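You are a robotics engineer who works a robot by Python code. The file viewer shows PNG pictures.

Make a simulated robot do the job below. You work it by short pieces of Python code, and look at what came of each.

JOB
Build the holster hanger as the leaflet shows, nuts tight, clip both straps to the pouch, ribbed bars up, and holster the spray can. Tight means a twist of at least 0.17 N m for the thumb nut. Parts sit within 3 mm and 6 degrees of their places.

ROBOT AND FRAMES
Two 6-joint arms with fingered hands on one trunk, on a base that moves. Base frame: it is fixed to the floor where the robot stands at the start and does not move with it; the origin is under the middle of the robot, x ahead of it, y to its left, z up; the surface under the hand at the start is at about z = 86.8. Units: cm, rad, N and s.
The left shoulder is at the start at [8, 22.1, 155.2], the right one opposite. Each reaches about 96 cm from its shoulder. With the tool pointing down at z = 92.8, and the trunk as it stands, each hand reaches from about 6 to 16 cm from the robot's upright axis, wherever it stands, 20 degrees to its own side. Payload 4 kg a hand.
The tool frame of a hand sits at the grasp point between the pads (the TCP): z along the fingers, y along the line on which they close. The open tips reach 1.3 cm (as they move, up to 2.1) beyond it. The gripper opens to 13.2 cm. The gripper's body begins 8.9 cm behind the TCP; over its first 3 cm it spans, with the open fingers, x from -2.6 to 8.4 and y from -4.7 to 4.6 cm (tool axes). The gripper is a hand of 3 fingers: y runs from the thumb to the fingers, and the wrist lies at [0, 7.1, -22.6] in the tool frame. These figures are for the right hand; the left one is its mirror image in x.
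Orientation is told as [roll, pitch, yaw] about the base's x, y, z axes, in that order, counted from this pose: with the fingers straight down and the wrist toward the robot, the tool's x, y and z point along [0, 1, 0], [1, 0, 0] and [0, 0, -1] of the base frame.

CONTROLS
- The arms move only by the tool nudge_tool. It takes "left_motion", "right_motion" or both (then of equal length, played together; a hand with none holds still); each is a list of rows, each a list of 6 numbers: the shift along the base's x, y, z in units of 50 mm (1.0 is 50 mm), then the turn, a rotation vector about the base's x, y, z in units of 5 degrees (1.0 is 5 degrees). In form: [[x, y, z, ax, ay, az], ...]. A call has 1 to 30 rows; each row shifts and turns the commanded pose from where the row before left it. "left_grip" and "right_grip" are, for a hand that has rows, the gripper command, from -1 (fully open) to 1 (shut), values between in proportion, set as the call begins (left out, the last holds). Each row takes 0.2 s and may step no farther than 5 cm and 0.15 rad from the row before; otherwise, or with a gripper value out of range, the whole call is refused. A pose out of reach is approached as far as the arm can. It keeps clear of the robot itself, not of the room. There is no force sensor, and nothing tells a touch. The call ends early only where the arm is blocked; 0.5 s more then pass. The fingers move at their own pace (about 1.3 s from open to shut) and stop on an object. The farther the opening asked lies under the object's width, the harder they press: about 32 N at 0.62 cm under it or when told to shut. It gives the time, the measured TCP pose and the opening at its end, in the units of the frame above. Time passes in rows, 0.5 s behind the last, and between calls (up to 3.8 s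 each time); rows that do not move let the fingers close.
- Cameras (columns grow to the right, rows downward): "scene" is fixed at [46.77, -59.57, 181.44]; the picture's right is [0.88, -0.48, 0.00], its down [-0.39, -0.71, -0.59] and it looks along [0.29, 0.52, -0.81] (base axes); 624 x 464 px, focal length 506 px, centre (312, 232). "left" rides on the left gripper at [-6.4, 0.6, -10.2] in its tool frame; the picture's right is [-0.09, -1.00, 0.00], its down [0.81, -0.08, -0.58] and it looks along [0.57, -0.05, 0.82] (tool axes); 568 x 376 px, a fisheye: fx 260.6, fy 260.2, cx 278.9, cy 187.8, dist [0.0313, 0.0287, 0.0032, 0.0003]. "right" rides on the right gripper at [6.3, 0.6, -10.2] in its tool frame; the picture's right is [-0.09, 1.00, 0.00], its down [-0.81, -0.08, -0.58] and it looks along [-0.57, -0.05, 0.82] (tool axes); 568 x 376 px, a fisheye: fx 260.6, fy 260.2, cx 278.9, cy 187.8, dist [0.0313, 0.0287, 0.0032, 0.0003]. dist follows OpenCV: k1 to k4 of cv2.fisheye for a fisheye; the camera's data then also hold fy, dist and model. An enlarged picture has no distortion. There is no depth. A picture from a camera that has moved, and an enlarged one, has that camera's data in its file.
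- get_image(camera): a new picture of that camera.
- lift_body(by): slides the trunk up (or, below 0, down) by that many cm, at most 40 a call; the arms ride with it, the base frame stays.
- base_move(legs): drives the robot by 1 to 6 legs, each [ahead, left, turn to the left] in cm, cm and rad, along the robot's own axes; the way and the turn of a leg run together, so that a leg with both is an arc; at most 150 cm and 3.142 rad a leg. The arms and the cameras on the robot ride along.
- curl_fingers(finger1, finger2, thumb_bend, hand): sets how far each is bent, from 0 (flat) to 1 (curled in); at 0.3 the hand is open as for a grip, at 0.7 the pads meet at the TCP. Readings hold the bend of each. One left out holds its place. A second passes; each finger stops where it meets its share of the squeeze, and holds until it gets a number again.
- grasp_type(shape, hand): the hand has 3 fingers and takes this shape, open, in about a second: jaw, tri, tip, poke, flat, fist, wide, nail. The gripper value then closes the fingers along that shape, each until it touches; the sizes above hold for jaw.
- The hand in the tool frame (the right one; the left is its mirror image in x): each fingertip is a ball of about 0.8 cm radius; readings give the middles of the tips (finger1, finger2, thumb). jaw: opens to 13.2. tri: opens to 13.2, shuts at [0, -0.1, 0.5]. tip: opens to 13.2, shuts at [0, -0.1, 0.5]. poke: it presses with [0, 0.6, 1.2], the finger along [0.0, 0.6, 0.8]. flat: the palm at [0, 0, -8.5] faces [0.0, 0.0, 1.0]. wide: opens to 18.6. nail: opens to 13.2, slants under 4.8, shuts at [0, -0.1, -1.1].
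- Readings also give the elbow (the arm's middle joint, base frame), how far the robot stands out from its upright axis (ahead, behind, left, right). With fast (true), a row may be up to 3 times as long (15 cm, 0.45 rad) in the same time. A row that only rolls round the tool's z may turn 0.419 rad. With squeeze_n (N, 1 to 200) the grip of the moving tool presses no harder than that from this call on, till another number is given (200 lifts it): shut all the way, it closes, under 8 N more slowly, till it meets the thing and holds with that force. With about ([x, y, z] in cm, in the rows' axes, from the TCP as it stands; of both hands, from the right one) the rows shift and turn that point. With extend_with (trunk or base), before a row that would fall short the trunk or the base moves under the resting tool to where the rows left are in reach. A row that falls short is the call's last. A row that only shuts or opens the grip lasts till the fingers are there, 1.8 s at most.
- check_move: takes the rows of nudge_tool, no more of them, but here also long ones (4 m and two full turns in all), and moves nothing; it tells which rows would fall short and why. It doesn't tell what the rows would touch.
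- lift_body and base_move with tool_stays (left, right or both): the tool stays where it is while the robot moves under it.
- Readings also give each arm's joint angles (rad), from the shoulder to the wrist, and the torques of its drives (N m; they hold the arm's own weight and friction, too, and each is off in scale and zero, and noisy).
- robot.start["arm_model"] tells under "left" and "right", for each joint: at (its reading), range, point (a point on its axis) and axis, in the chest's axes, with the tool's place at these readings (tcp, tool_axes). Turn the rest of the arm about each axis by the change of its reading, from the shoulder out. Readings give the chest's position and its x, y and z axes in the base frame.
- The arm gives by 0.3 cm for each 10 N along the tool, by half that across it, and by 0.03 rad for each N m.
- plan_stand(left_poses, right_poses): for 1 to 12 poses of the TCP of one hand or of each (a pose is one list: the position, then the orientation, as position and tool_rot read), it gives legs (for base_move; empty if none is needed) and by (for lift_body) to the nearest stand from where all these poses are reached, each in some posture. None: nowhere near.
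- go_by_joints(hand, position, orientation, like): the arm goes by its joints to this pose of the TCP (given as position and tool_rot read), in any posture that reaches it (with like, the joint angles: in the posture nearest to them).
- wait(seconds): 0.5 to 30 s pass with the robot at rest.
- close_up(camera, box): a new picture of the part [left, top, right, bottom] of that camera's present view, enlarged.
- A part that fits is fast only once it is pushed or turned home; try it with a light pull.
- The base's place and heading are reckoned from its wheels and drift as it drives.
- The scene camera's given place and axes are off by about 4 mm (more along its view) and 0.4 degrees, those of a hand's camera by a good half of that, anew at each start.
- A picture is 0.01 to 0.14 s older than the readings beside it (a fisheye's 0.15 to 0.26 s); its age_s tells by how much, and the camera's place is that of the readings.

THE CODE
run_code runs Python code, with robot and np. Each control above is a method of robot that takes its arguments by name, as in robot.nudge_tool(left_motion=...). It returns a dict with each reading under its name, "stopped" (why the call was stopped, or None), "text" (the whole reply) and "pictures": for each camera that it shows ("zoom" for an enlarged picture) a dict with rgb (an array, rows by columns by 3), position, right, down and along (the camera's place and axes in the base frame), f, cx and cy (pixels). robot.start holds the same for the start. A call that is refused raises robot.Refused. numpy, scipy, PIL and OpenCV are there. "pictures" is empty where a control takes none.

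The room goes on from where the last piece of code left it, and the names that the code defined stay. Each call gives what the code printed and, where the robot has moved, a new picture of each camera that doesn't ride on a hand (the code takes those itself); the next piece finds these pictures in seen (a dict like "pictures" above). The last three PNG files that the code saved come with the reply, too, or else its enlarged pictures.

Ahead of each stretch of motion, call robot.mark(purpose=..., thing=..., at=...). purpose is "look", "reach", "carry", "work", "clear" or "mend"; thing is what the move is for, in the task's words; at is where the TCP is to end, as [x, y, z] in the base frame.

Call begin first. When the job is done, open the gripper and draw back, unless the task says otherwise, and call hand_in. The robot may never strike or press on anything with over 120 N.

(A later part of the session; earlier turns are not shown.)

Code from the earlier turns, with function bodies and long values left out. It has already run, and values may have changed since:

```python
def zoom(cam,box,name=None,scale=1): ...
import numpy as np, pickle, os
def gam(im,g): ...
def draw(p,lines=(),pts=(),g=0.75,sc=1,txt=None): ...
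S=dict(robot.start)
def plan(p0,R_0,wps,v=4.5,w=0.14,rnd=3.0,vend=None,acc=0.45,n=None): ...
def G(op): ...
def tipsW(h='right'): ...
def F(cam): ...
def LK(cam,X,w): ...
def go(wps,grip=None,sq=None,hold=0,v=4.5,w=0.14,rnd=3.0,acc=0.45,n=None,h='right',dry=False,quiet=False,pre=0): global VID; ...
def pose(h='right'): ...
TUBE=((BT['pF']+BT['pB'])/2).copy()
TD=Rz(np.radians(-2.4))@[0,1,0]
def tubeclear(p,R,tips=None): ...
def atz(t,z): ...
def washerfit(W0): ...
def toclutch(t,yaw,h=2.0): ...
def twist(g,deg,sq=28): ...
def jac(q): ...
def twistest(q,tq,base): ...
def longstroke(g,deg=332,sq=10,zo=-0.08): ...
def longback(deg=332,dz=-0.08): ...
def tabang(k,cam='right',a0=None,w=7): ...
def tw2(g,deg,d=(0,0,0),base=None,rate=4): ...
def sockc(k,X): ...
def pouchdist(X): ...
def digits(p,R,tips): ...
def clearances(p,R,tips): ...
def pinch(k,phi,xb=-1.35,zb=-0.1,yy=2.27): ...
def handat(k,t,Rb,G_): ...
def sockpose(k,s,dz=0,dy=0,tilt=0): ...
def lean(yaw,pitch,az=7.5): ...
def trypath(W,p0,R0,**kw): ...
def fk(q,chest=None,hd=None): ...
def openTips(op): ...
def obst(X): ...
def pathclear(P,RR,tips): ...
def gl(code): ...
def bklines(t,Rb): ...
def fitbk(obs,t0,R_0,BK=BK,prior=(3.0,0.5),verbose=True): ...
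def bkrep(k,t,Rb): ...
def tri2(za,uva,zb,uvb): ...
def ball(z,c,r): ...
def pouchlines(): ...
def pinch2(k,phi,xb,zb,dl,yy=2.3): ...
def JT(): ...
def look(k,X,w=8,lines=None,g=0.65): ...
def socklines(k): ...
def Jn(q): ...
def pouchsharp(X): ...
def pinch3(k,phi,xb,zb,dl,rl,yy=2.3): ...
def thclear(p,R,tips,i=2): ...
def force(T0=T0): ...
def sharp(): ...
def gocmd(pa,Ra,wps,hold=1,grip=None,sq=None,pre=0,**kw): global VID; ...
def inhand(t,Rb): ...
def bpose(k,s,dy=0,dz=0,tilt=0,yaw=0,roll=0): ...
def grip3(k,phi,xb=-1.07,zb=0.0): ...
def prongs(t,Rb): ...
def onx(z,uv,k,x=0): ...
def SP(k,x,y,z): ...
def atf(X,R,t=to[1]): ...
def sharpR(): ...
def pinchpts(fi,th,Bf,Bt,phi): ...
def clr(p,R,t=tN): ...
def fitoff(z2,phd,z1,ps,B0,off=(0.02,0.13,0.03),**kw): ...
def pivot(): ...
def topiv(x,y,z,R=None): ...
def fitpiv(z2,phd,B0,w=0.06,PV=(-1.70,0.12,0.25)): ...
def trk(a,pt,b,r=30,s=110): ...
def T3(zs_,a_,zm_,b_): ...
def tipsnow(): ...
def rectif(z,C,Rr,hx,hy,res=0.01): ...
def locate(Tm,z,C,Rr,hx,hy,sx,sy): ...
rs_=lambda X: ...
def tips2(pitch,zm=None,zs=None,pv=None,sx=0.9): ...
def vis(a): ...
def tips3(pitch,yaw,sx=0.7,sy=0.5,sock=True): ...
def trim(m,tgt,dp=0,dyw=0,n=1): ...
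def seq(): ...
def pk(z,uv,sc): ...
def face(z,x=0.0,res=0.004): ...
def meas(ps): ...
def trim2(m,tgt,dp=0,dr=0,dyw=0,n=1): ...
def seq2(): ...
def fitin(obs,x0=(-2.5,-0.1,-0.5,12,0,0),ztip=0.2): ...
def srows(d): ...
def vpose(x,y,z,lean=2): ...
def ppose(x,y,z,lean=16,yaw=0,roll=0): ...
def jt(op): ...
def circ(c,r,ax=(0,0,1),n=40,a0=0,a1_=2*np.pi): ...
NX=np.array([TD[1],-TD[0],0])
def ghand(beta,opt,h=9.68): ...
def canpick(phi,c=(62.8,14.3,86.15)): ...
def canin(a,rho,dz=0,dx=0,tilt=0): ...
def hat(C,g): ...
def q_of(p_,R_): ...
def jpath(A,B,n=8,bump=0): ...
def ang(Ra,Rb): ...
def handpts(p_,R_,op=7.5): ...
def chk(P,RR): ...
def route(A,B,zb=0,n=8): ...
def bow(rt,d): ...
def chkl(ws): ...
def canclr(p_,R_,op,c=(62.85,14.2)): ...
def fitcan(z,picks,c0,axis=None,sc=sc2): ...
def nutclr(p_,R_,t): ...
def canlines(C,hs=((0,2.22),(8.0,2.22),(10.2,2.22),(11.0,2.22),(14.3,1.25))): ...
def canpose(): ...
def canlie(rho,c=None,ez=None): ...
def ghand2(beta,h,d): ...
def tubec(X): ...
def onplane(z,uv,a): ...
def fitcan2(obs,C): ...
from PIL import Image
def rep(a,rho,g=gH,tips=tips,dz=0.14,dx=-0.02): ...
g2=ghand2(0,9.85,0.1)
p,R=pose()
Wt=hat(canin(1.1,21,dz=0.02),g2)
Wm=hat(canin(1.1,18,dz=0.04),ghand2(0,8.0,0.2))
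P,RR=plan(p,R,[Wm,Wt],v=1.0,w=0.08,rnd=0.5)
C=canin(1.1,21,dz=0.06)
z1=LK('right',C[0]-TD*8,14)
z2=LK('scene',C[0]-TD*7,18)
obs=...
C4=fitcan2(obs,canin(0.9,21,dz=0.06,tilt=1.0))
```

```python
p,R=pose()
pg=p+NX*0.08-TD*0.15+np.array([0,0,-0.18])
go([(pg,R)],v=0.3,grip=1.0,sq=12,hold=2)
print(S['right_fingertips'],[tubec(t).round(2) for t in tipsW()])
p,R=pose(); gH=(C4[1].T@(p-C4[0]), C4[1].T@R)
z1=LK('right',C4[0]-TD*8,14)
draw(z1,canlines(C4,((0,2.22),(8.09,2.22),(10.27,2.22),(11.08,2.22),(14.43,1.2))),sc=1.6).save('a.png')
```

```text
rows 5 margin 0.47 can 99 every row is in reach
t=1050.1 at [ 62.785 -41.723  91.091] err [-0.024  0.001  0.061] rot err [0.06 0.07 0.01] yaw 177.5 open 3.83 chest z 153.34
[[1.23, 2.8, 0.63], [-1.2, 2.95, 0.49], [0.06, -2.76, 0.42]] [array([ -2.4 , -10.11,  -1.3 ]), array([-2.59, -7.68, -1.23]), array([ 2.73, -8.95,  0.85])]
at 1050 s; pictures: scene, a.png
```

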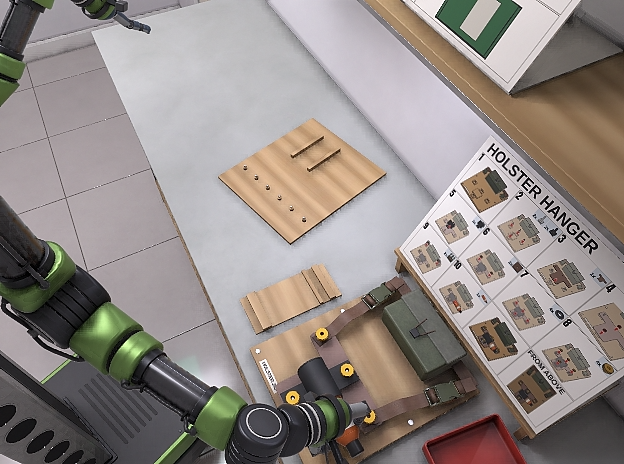

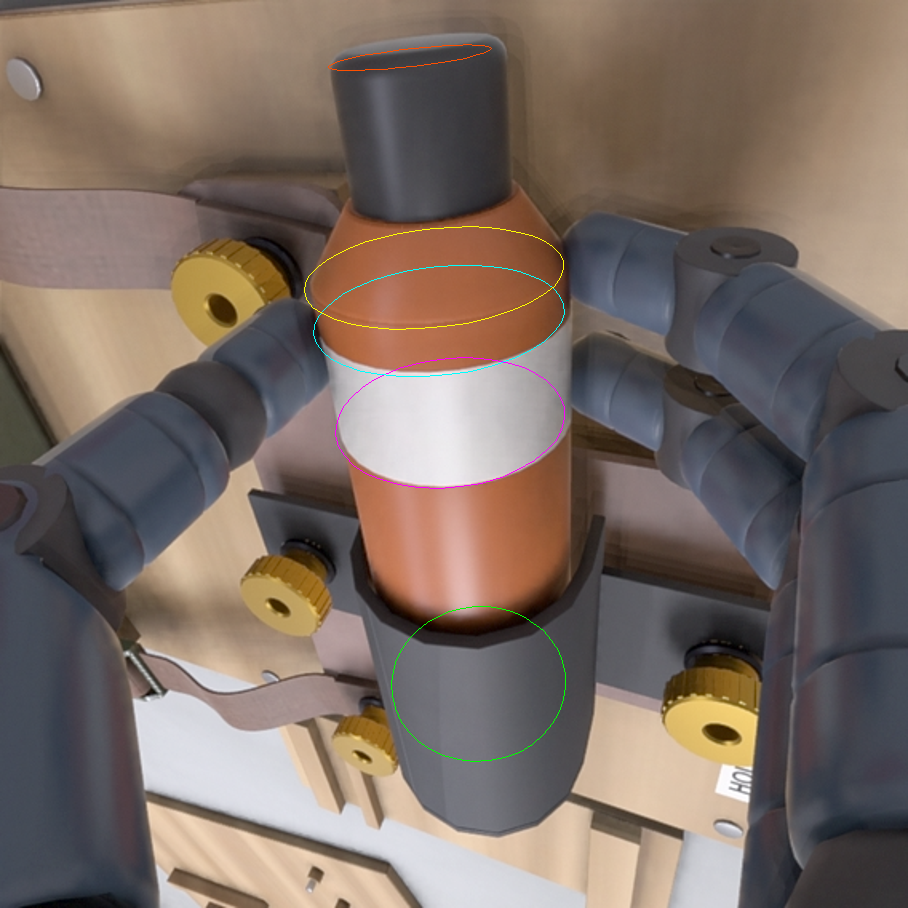

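```python
obs=[(z1,1.6,{(10.27,2.22):[(332,353),(370,367),(420,372),(470,366),(520,351),(560,327)],(8.09,2.22):[(352,459),(390,479),(440,486),(495,478),(535,460),(563,433)],(11.08,2.22):[(350,317),(410,323),(470,317),(530,299)]})]
C5=fitcan2(obs,(C4[0]-NX*0.05,C4[1]))
for h_ in(0,4.8,7.3,10,14.4): print(h_,tubec(C5[0]+C5[1][:,2]*h_).round(2))
HS=((0,2.22),(8.09,2.22),(10.27,2.22),(11.08,2.22),(14.43,1.2))
draw(z1,canlines(C5,HS),sc=1.6).save('a.png')
p,R=pose(); gH=(C5[1].T@(p-C5[0]), C5[1].T@R); print(gH)
print(np.degrees(np.arctan2(C5[1][:,0]@NX,-C5[1][2,0])))
for a,rho in[(2,21),(3,19),(3.9,17),(4.05,17)]: rep(a,rho,gH,S['right_fingertips'],dz=0.1,dx=0)
```

```text
[ 0.1  0.2  0.3  0.4  0.7  0.3  0.1  0.   0.4  0.3  0.2  0.2  0.1  0.1  0.1  0.2 -0.2 -0.2  0.3  0.1  0.1]
0 [-0.02  0.96  0.32]
4.8 [ 0.11 -3.82 -0.01]
7.3 [ 0.18 -6.32 -0.18]
10 [ 0.25 -9.01 -0.36]
14.4 [  0.37 -13.4   -0.66]
(array([-0.671, -0.011,  9.825]), array([[-0.078, -0.005,  0.997],
       [-0.003, -1.   , -0.005],
       [ 0.997, -0.003,  0.078]]))
20.986383614004
2 21 [ 62.58 -40.65  91.48] nut [5.57 4.2  0.96] tube 2.02 low [89.15 89.06 91.14] tips a [-9.09 -6.66 -7.93] x [-2.69 -2.8   2.48]
3 19 [ 62.65 -39.66  91.49] nut [5.63 3.24 1.26] tube 1.03 low [89.25 89.15 91.05] tips a [-8.09 -5.66 -6.93] x [-2.71 -2.83  2.52]
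3.9 17 [ 62.71 -38.76  91.5 ] nut [4.8  2.36 1.74] tube 0.14 low [89.34 89.25 90.97] tips a [-7.19 -4.76 -6.03] x [-2.74 -2.86  2.56]
4.05 17 [ 62.71 -38.61  91.5 ] nut [4.65 2.22 1.85] tube -0.01 low [89.34 89.25 90.97] tips a [-7.04 -4.61 -5.88] x [-2.74 -2.86  2.56]
at 1050 s; pictures: a.png
```

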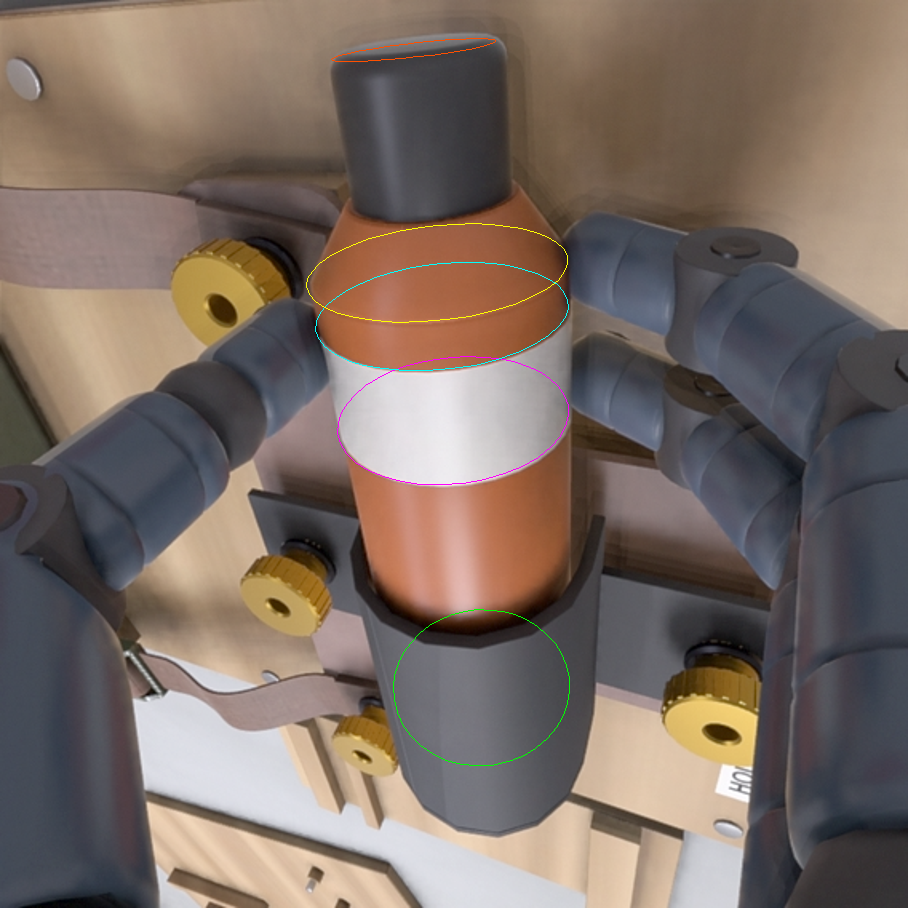

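```python
W=[hat(canin(1.5,21,dz=0.16,dx=0.02,tilt=0.8),gH),hat(canin(3.5,21,dz=0.14,dx=0.02,tilt=0.4),gH),hat(canin(4.03,21,dz=0.14,dx=0.02,tilt=0.4),gH)]
print([w_[0].round(2) for w_ in W])
robot.mark(purpose='work',thing='spray can',at=W[-1][0].tolist())
T1=JT()
go(W,v=[0.45,0.5,0.25],w=0.03,rnd=0.3,hold=1)
print(force(T1),S['right_fingertips'])
C=canpose(); print(tubec(C[0]),tubec(C[0]+C[1][:,2]*14.4),nutclr(*pose(),S['right_fingertips']),tubeclear(*pose()))
z1=LK('right',C[0]-TD*9,12); z2=LK('scene',C[0]-TD*7,20)
draw(z1,canlines(C,HS),sc=1.6).save('a.png'); draw(z2,canlines(C,HS),sc=1.4).save('b.png')
```

```text
[array([ 62.58, -41.16,  91.41]), array([ 62.66, -39.16,  91.45]), array([ 62.69, -38.63,  91.45])]
rows 11 margin 0.47 can 99 every row is in reach
t=1052.4 at [ 62.625 -38.779  91.319] err [-0.062 -0.148 -0.135] rot err [ 0.21  0.11 -0.18] yaw 177.0 open 3.9 chest z 153.27
(array([ 3.657, -6.716, -4.694]), array([-0.72, -0.8 ,  0.79, -0.08,  0.19, -0.07])) [[1.23, 2.8, 0.63], [-1.2, 2.95, 0.49], [0.06, -2.76, 0.42]]
[-0.006  3.88  -0.02 ] [ -0.051 -10.519  -0.172] [4.74 2.31 1.79] 0.13525518710735418
at 1052 s; pictures: scene, a.png, b.png
```

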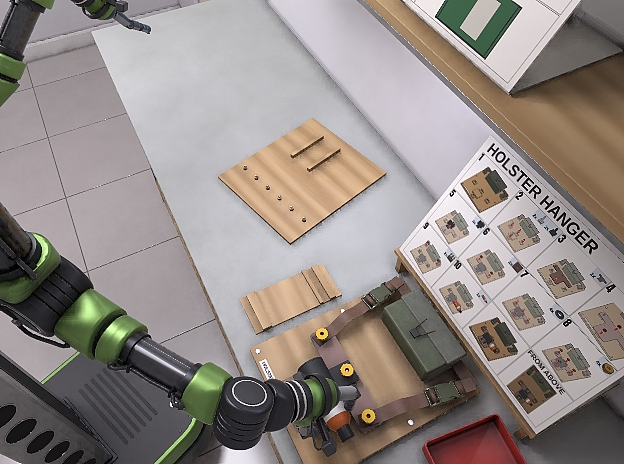

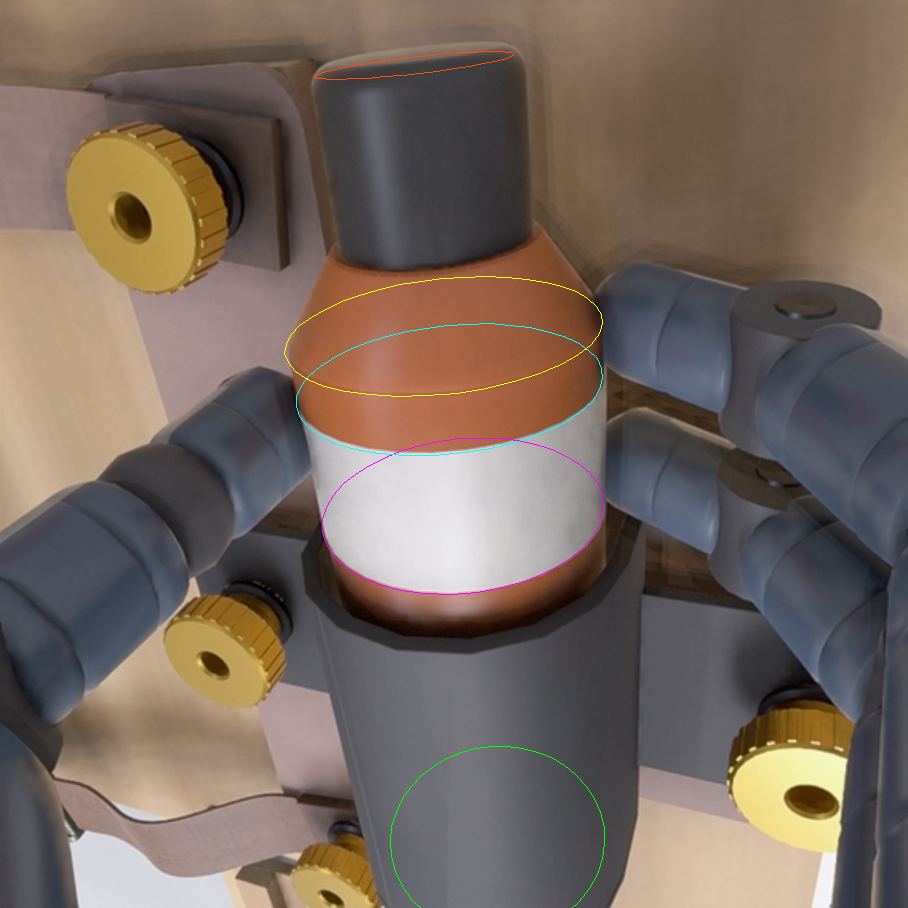

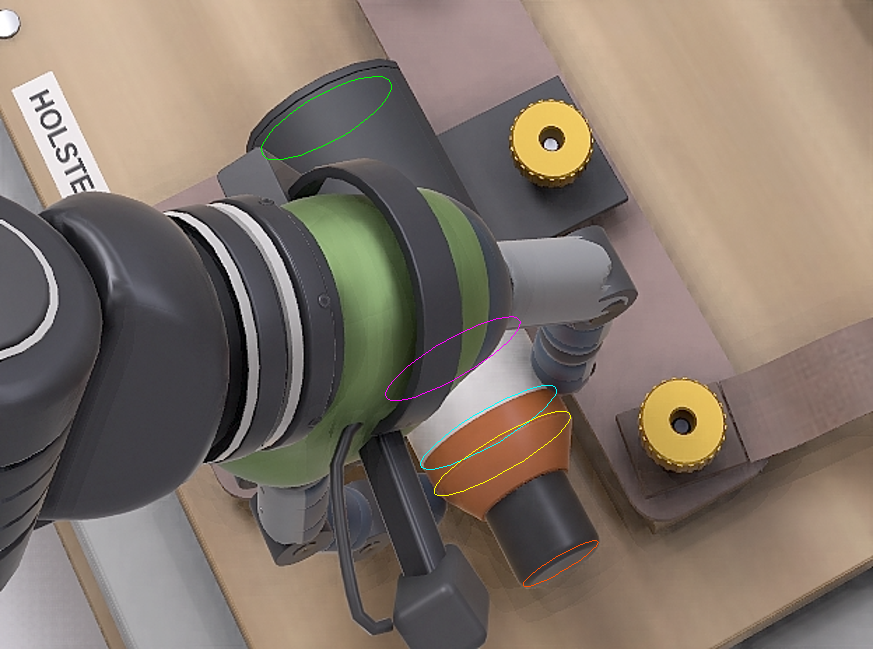

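```python
zs=LK('scene',TUBE+TD*3.8+[0,0,1.0],6)
c0=TUBE+[0,0,0.08]
draw(zs,[circ(c0+TD*3.88,2.65,TD,n=120),circ(c0+TD*4.3,2.65,TD,n=120)],sc=1.6,g=0.5).save('a.png')
zh=LK('right',tipsW()[1]+TD*0.8,5)
draw(zh,[circ(c0+TD*-3.72,2.65,TD,n=120)],sc=1.5,g=0.55).save('b.png')
zs2=LK('scene',C[0]-TD*12.5+[0,0,1.0],6)
draw(zs2,canlines(C,HS),sc=1.6,g=0.6).save('c.png')
```

```text
at 1052 s; pictures: a.png, b.png, c.png
```

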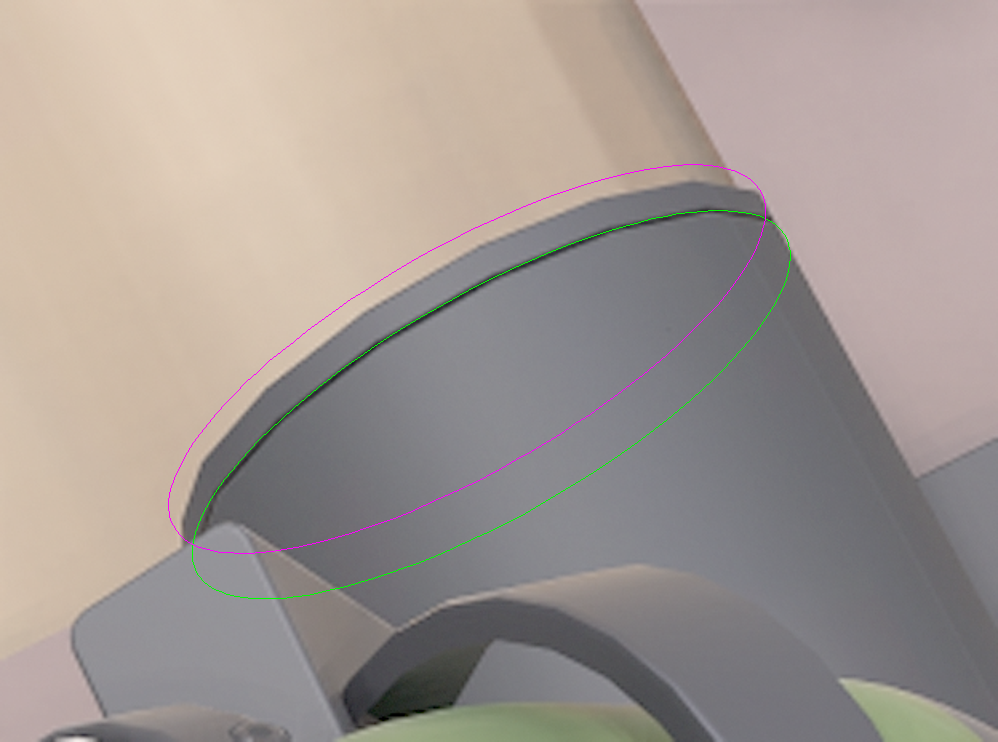

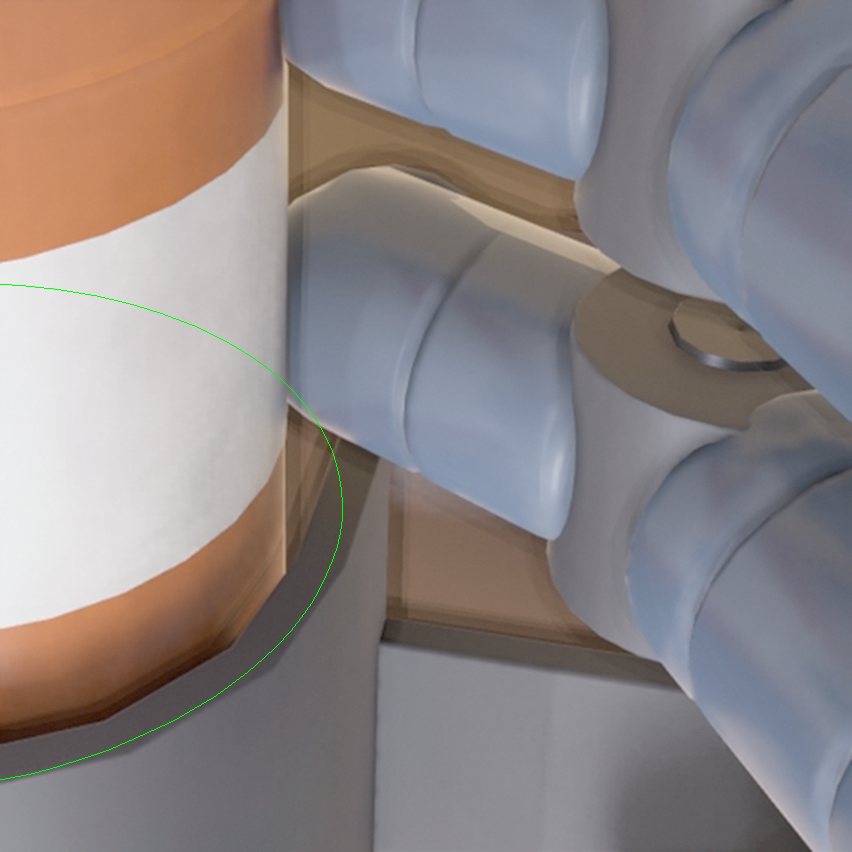

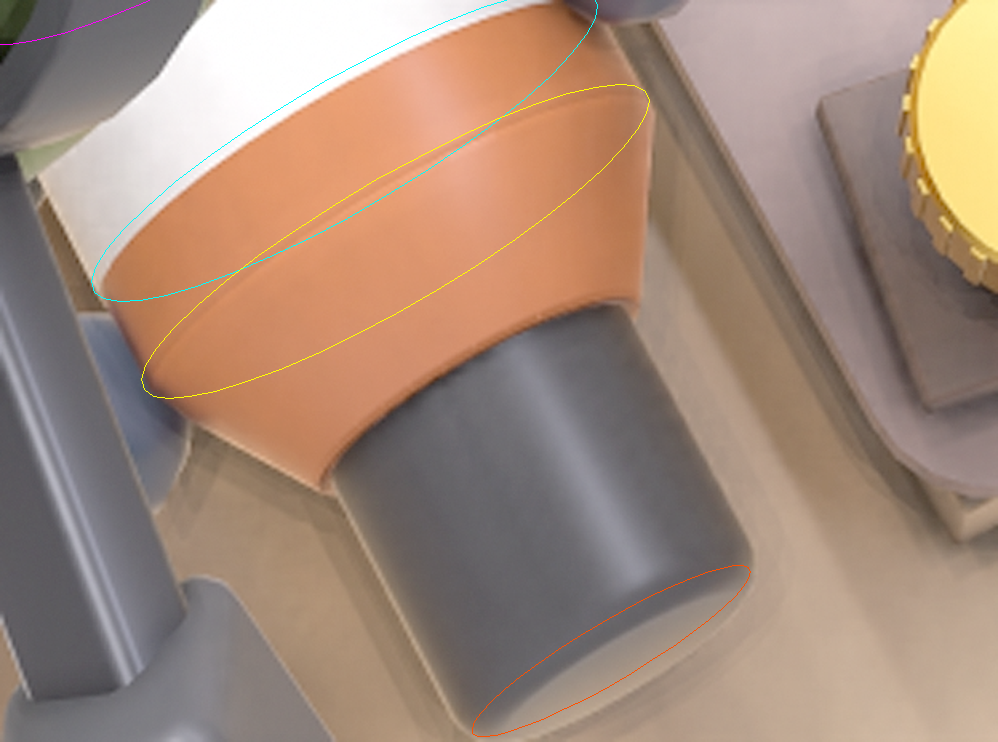

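```python
p,R=pose()
p1=p-R[:,2]*3.0-TD*0.15; p2=p-R[:,2]*7.0-TD*0.15
for s_ in np.linspace(0,1,4):
    q_=p+(p1-p)*s_; t_=jt(5.5); print(nutclr(q_,R,t_),round(tubeclear(q_,R,t_),2),np.round([min(c[2]-r for c,r in d) for d in digits(q_,R,t_)],2),
      np.round([min(np.hypot(tubec(c)[0],tubec(c)[2])-2.22-r for c,r in d) for d in digits(q_,R,t_)],2))
robot.mark(purpose='clear',thing='spray can',at=p2.tolist())
go([(p1,R),(p2,R)],v=[1.5,2.5],grip=G(5.6),sq=200,pre=2,hold=0)
C=canin(3.85,0,dz=0.08)
z1=LK('right',C[0]-TD*7,17); z2=LK('scene',C[0]-TD*7,20)
draw(z1,canlines(C,HS),sc=1.6).save('a.png'); draw(z2,canlines(C,HS),sc=1.4).save('b.png')
```

```text
[4.72 2.33 1.53] 0.37 [88.84 88.69 91.28] [0.6  0.57 0.41]
[4.78 2.38 2.3 ] 0.6 [89.77 89.62 92.21] [0.77 0.7  0.59]
[4.88 2.5  3.17] 0.9 [90.71 90.56 93.15] [1.18 1.08 1.  ]
[5.06 2.73 4.08] 1.39 [91.64 91.49 94.08] [1.76 1.63 1.6 ]
rows 8 margin 0.48 can 99 every row is in reach
t=1056.1 at [ 60.229 -38.343  97.816] err [ 0.039 -0.003 -0.042] rot err [ 0.19 -0.04  0.11] yaw 177.0 open 5.56 chest z 153.32
at 1056 s; pictures: scene, a.png, b.png
```

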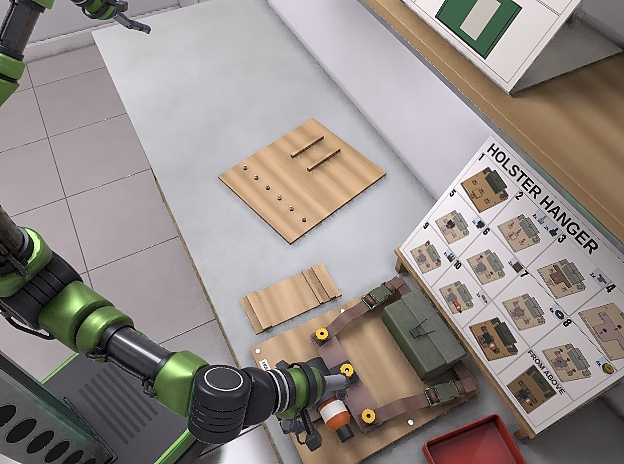

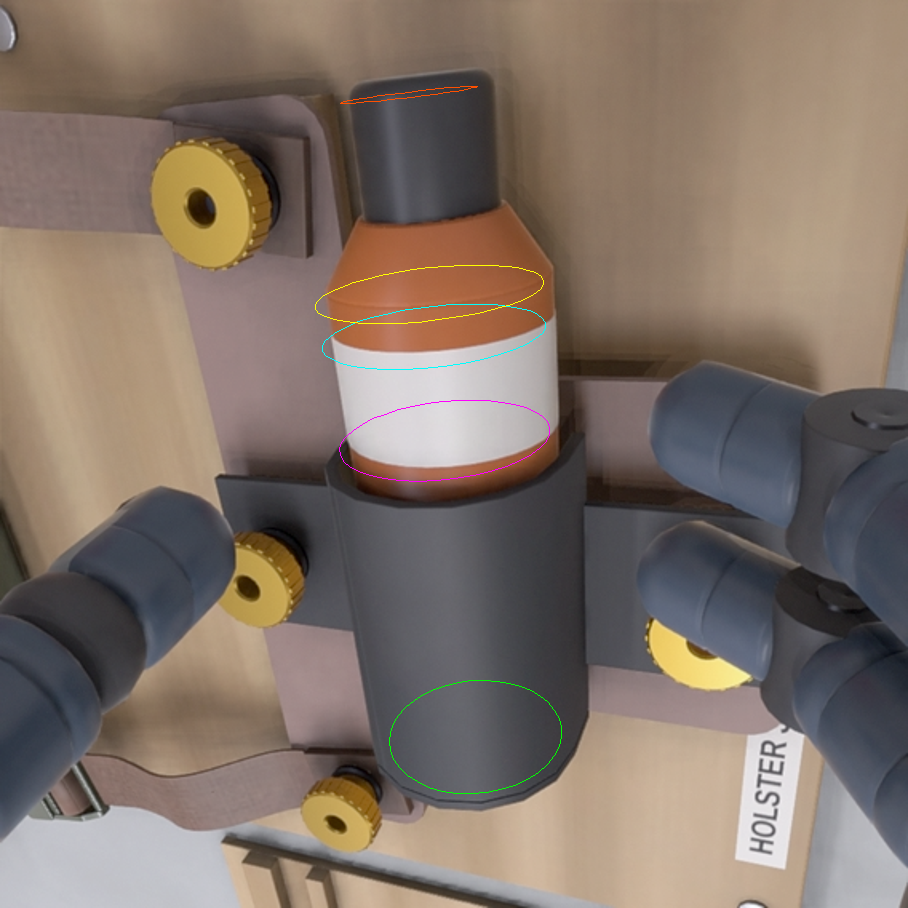

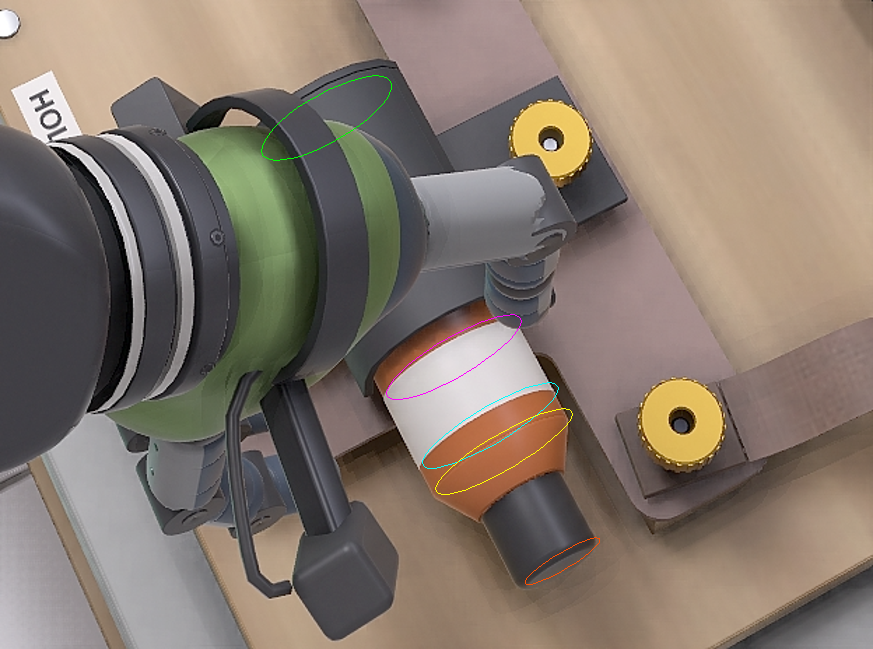

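```python
c0=TUBE+[0,0,0.08]
zh=LK('right',c0-TD*5.0+[0,0,2],7)
draw(zh,[circ(c0+TD*-3.72,2.65,TD,n=120)]+canlines(C,HS)[1:3],sc=1.7,g=0.55).save('a.png')
zs=LK('scene',c0-TD*4.8+[0,0,2],5)
draw(zs,[circ(c0+TD*-3.72,2.65,TD,n=120)]+canlines(C,HS)[1:3],sc=1.6,g=0.55).save('b.png')
ze=LK('right',c0+TD*3.0+[0,0,2],7)
draw(ze,[circ(c0+TD*3.88,2.65,TD,n=120)],sc=1.7,g=0.45).save('c.png')
```

```text
at 1056 s; pictures: a.png, b.png, c.png
```

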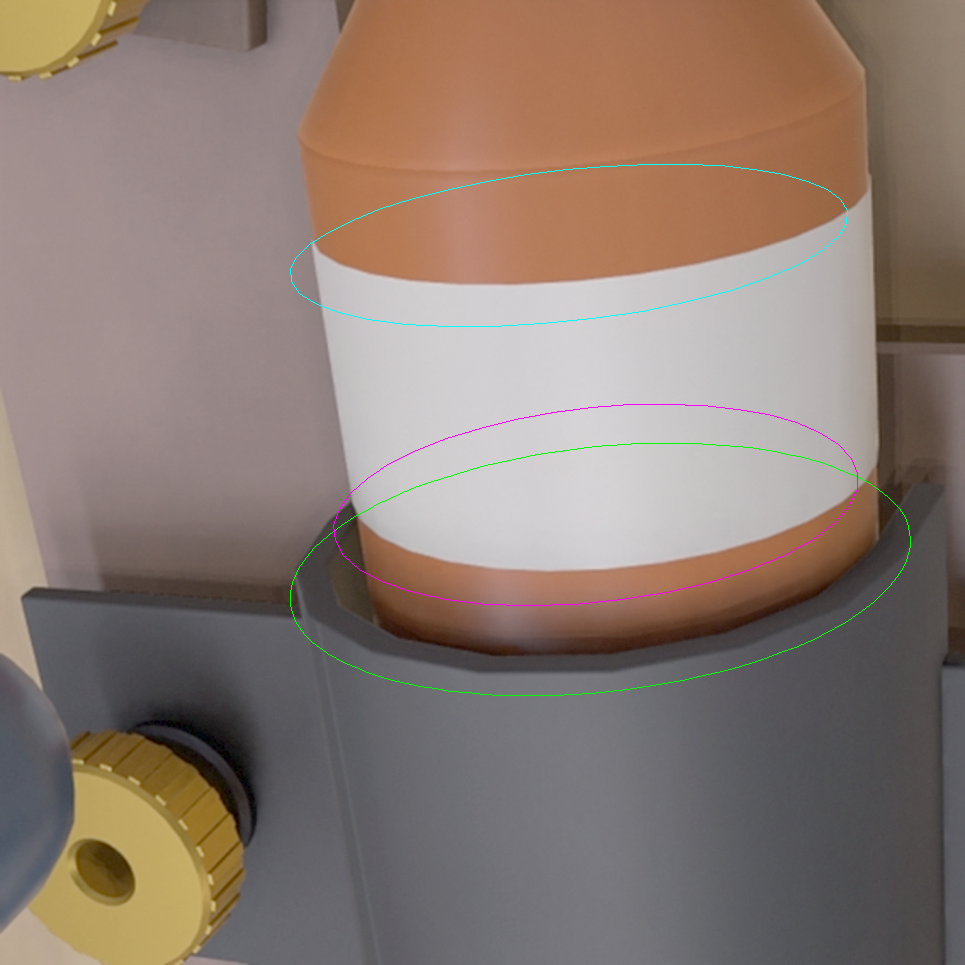

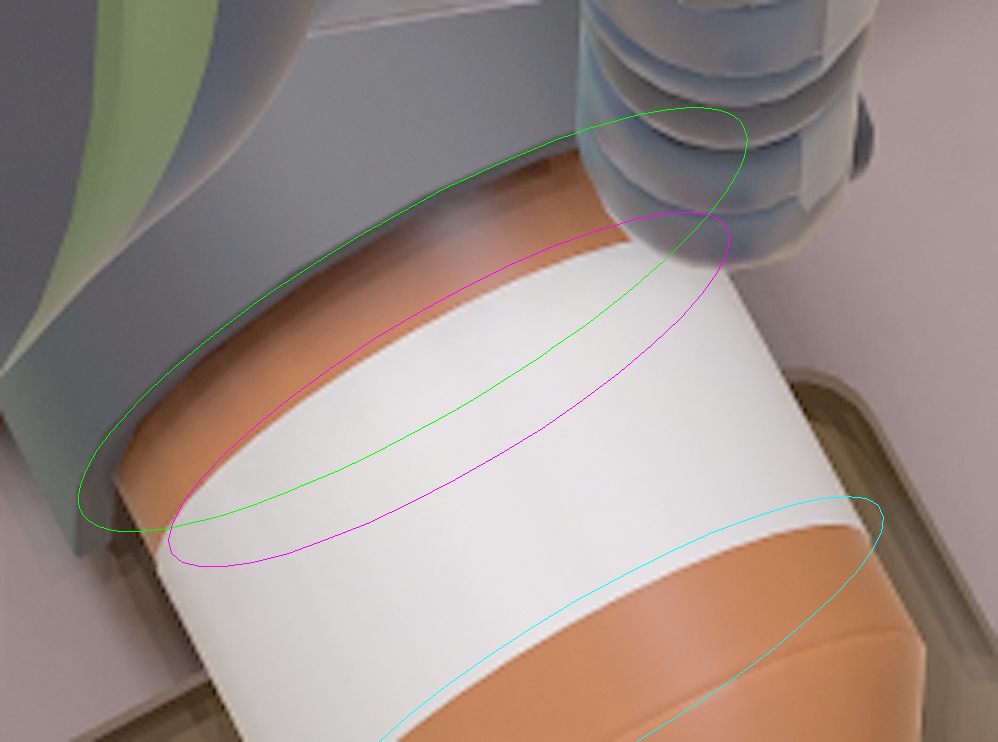

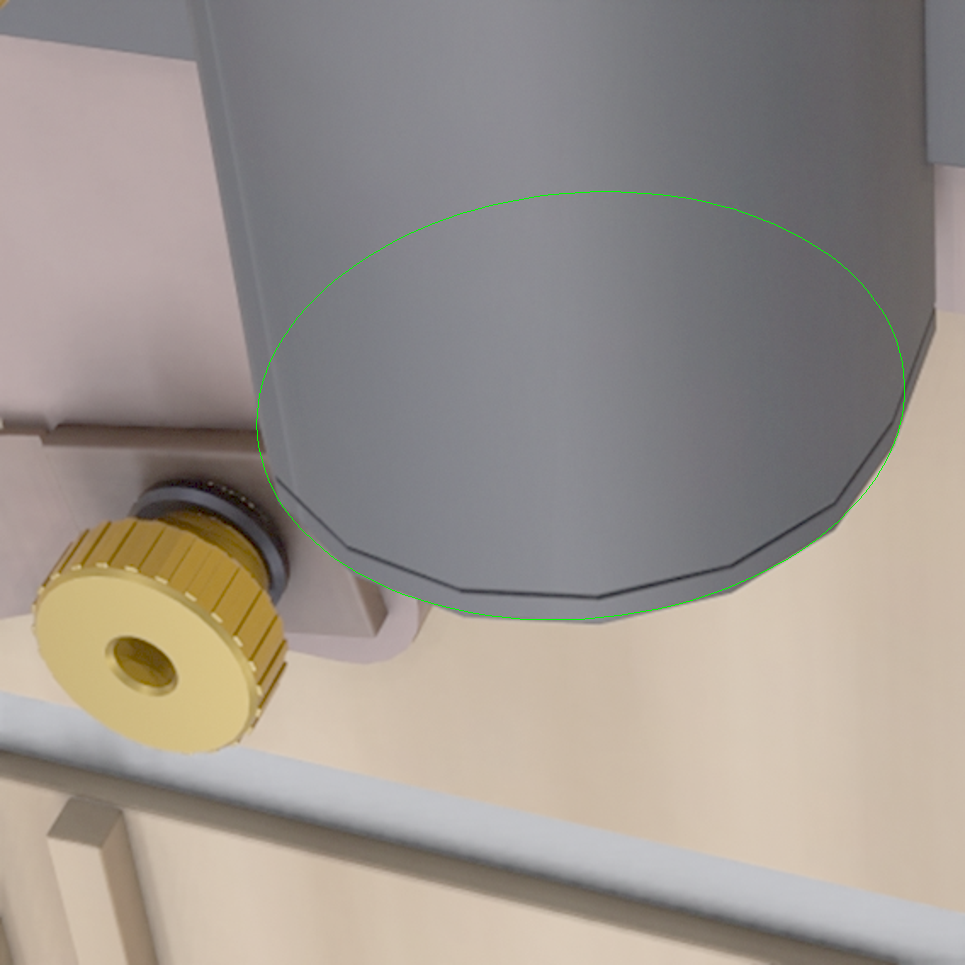

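```python
za=zoom('scene',[495,355,575,420]); zb=zoom('scene',[425,270,490,325])
Image.fromarray(gam(za['rgb'],0.8)).resize((1100,int(1100*za['rgb'].shape[0]/za['rgb'].shape[1])),Image.BICUBIC).save('a.png')
Image.fromarray(gam(zb['rgb'],0.8)).resize((1000,int(1000*zb['rgb'].shape[0]/zb['rgb'].shape[1])),Image.BICUBIC).save('b.png')
Image.fromarray(F('right')['rgb']).resize((1136,752),Image.BICUBIC).save('c.png')
```

```text
at 1056 s; pictures: a.png, b.png, c.png
```

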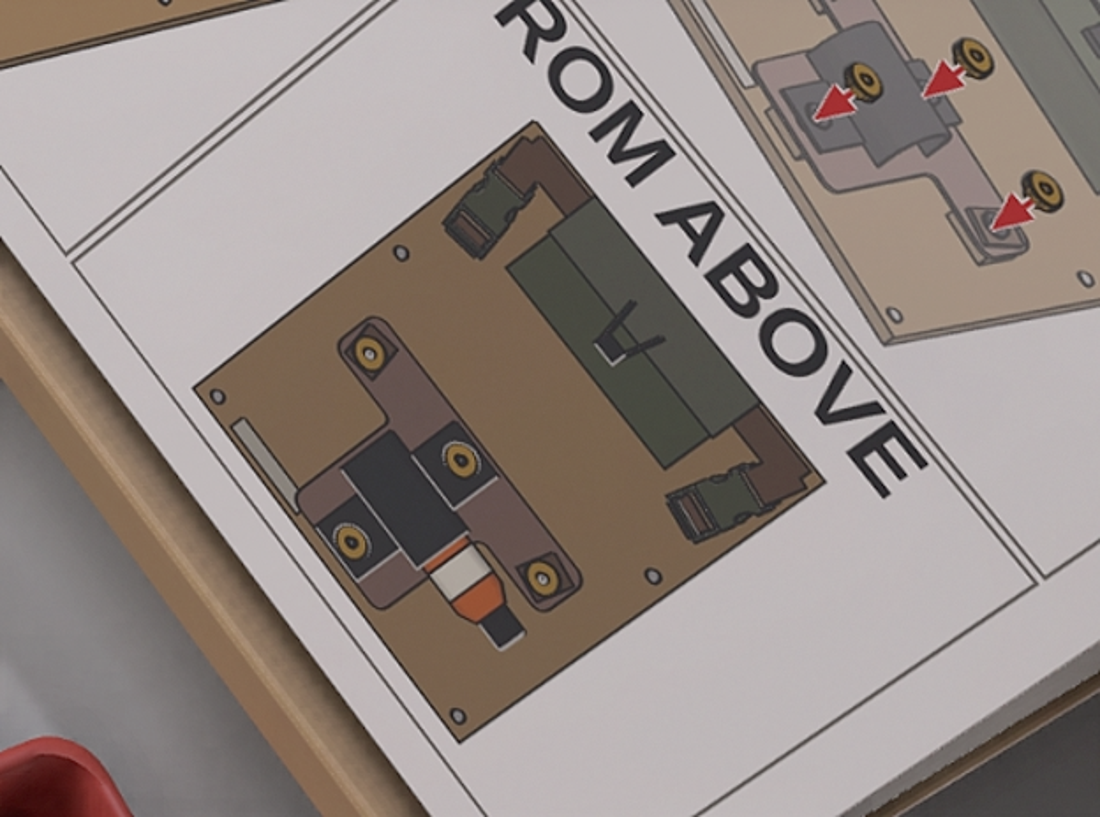

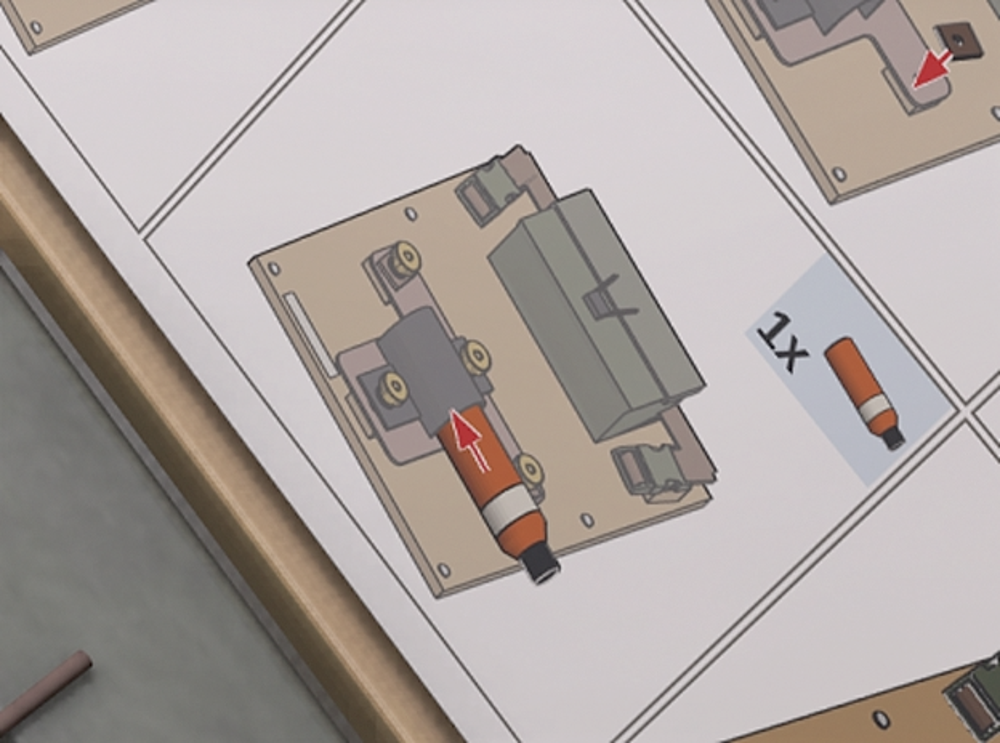

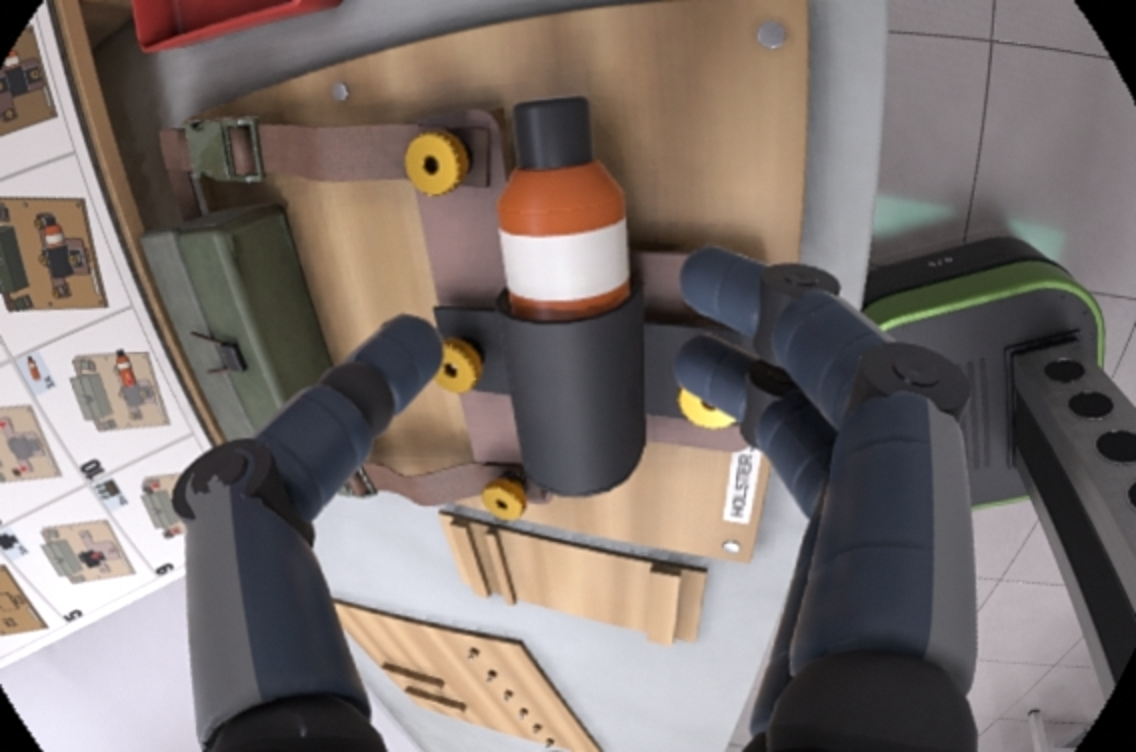

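```python
za=zoom('scene',[513,382,545,406])
im=gam(za['rgb'],0.7); print(im.shape)
Image.fromarray(im).resize((1248,int(1248*im.shape[0]/im.shape[1])),Image.BICUBIC).save('a.png')
```

```text
(464, 624, 3)
at 1056 s; pictures: a.png
```

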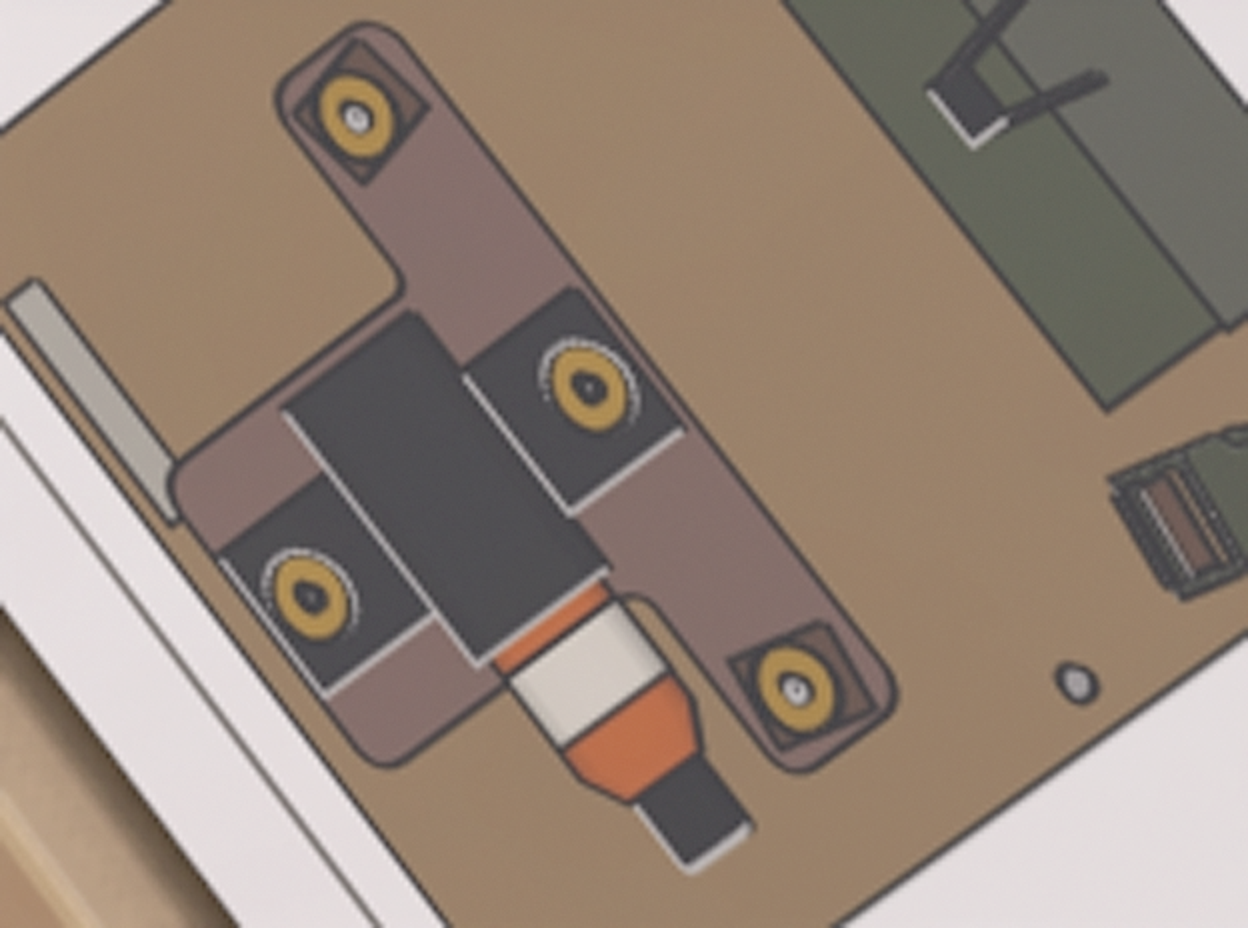

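```python
p,R=pose()
pe=np.array([48.0,-36.0,110.0])
robot.mark(purpose='clear',thing='spray can',at=pe.tolist())
go([(p+[-2,0,5],R),(pe,R)],v=4.0,grip=-1.0,hold=1)
z2=LK('scene',[70,-32,90],36)
Image.fromarray(gam(z2['rgb'],0.75)).resize((1248,928),Image.BICUBIC).save('a.png')
zs=LK('scene',c0-TD*4.8+[0,0,2],7)
draw(zs,[circ(c0+TD*-3.72,2.65,TD,n=120)]+canlines(C,HS)[1:3],sc=1.4,g=0.55).save('b.png')
Image.fromarray(F('right')['rgb']).resize((1136,752),Image.BICUBIC).save('c.png')
print(S['left_opening'],S['right_opening'],pose('left')[0])
```

```text
rows 8 margin 0.12 can 99 every row is in reach
t=1058.0 at [ 47.999 -35.978 110.032] err [-0.001  0.022  0.032] rot err [-0.19 -0.01 -0.06] yaw 177.0 open 13.07 chest z 153.32
13.18 13.07 [ 68.33  55.57 120.49]
at 1058 s; pictures: scene, a.png, b.png, c.png
```

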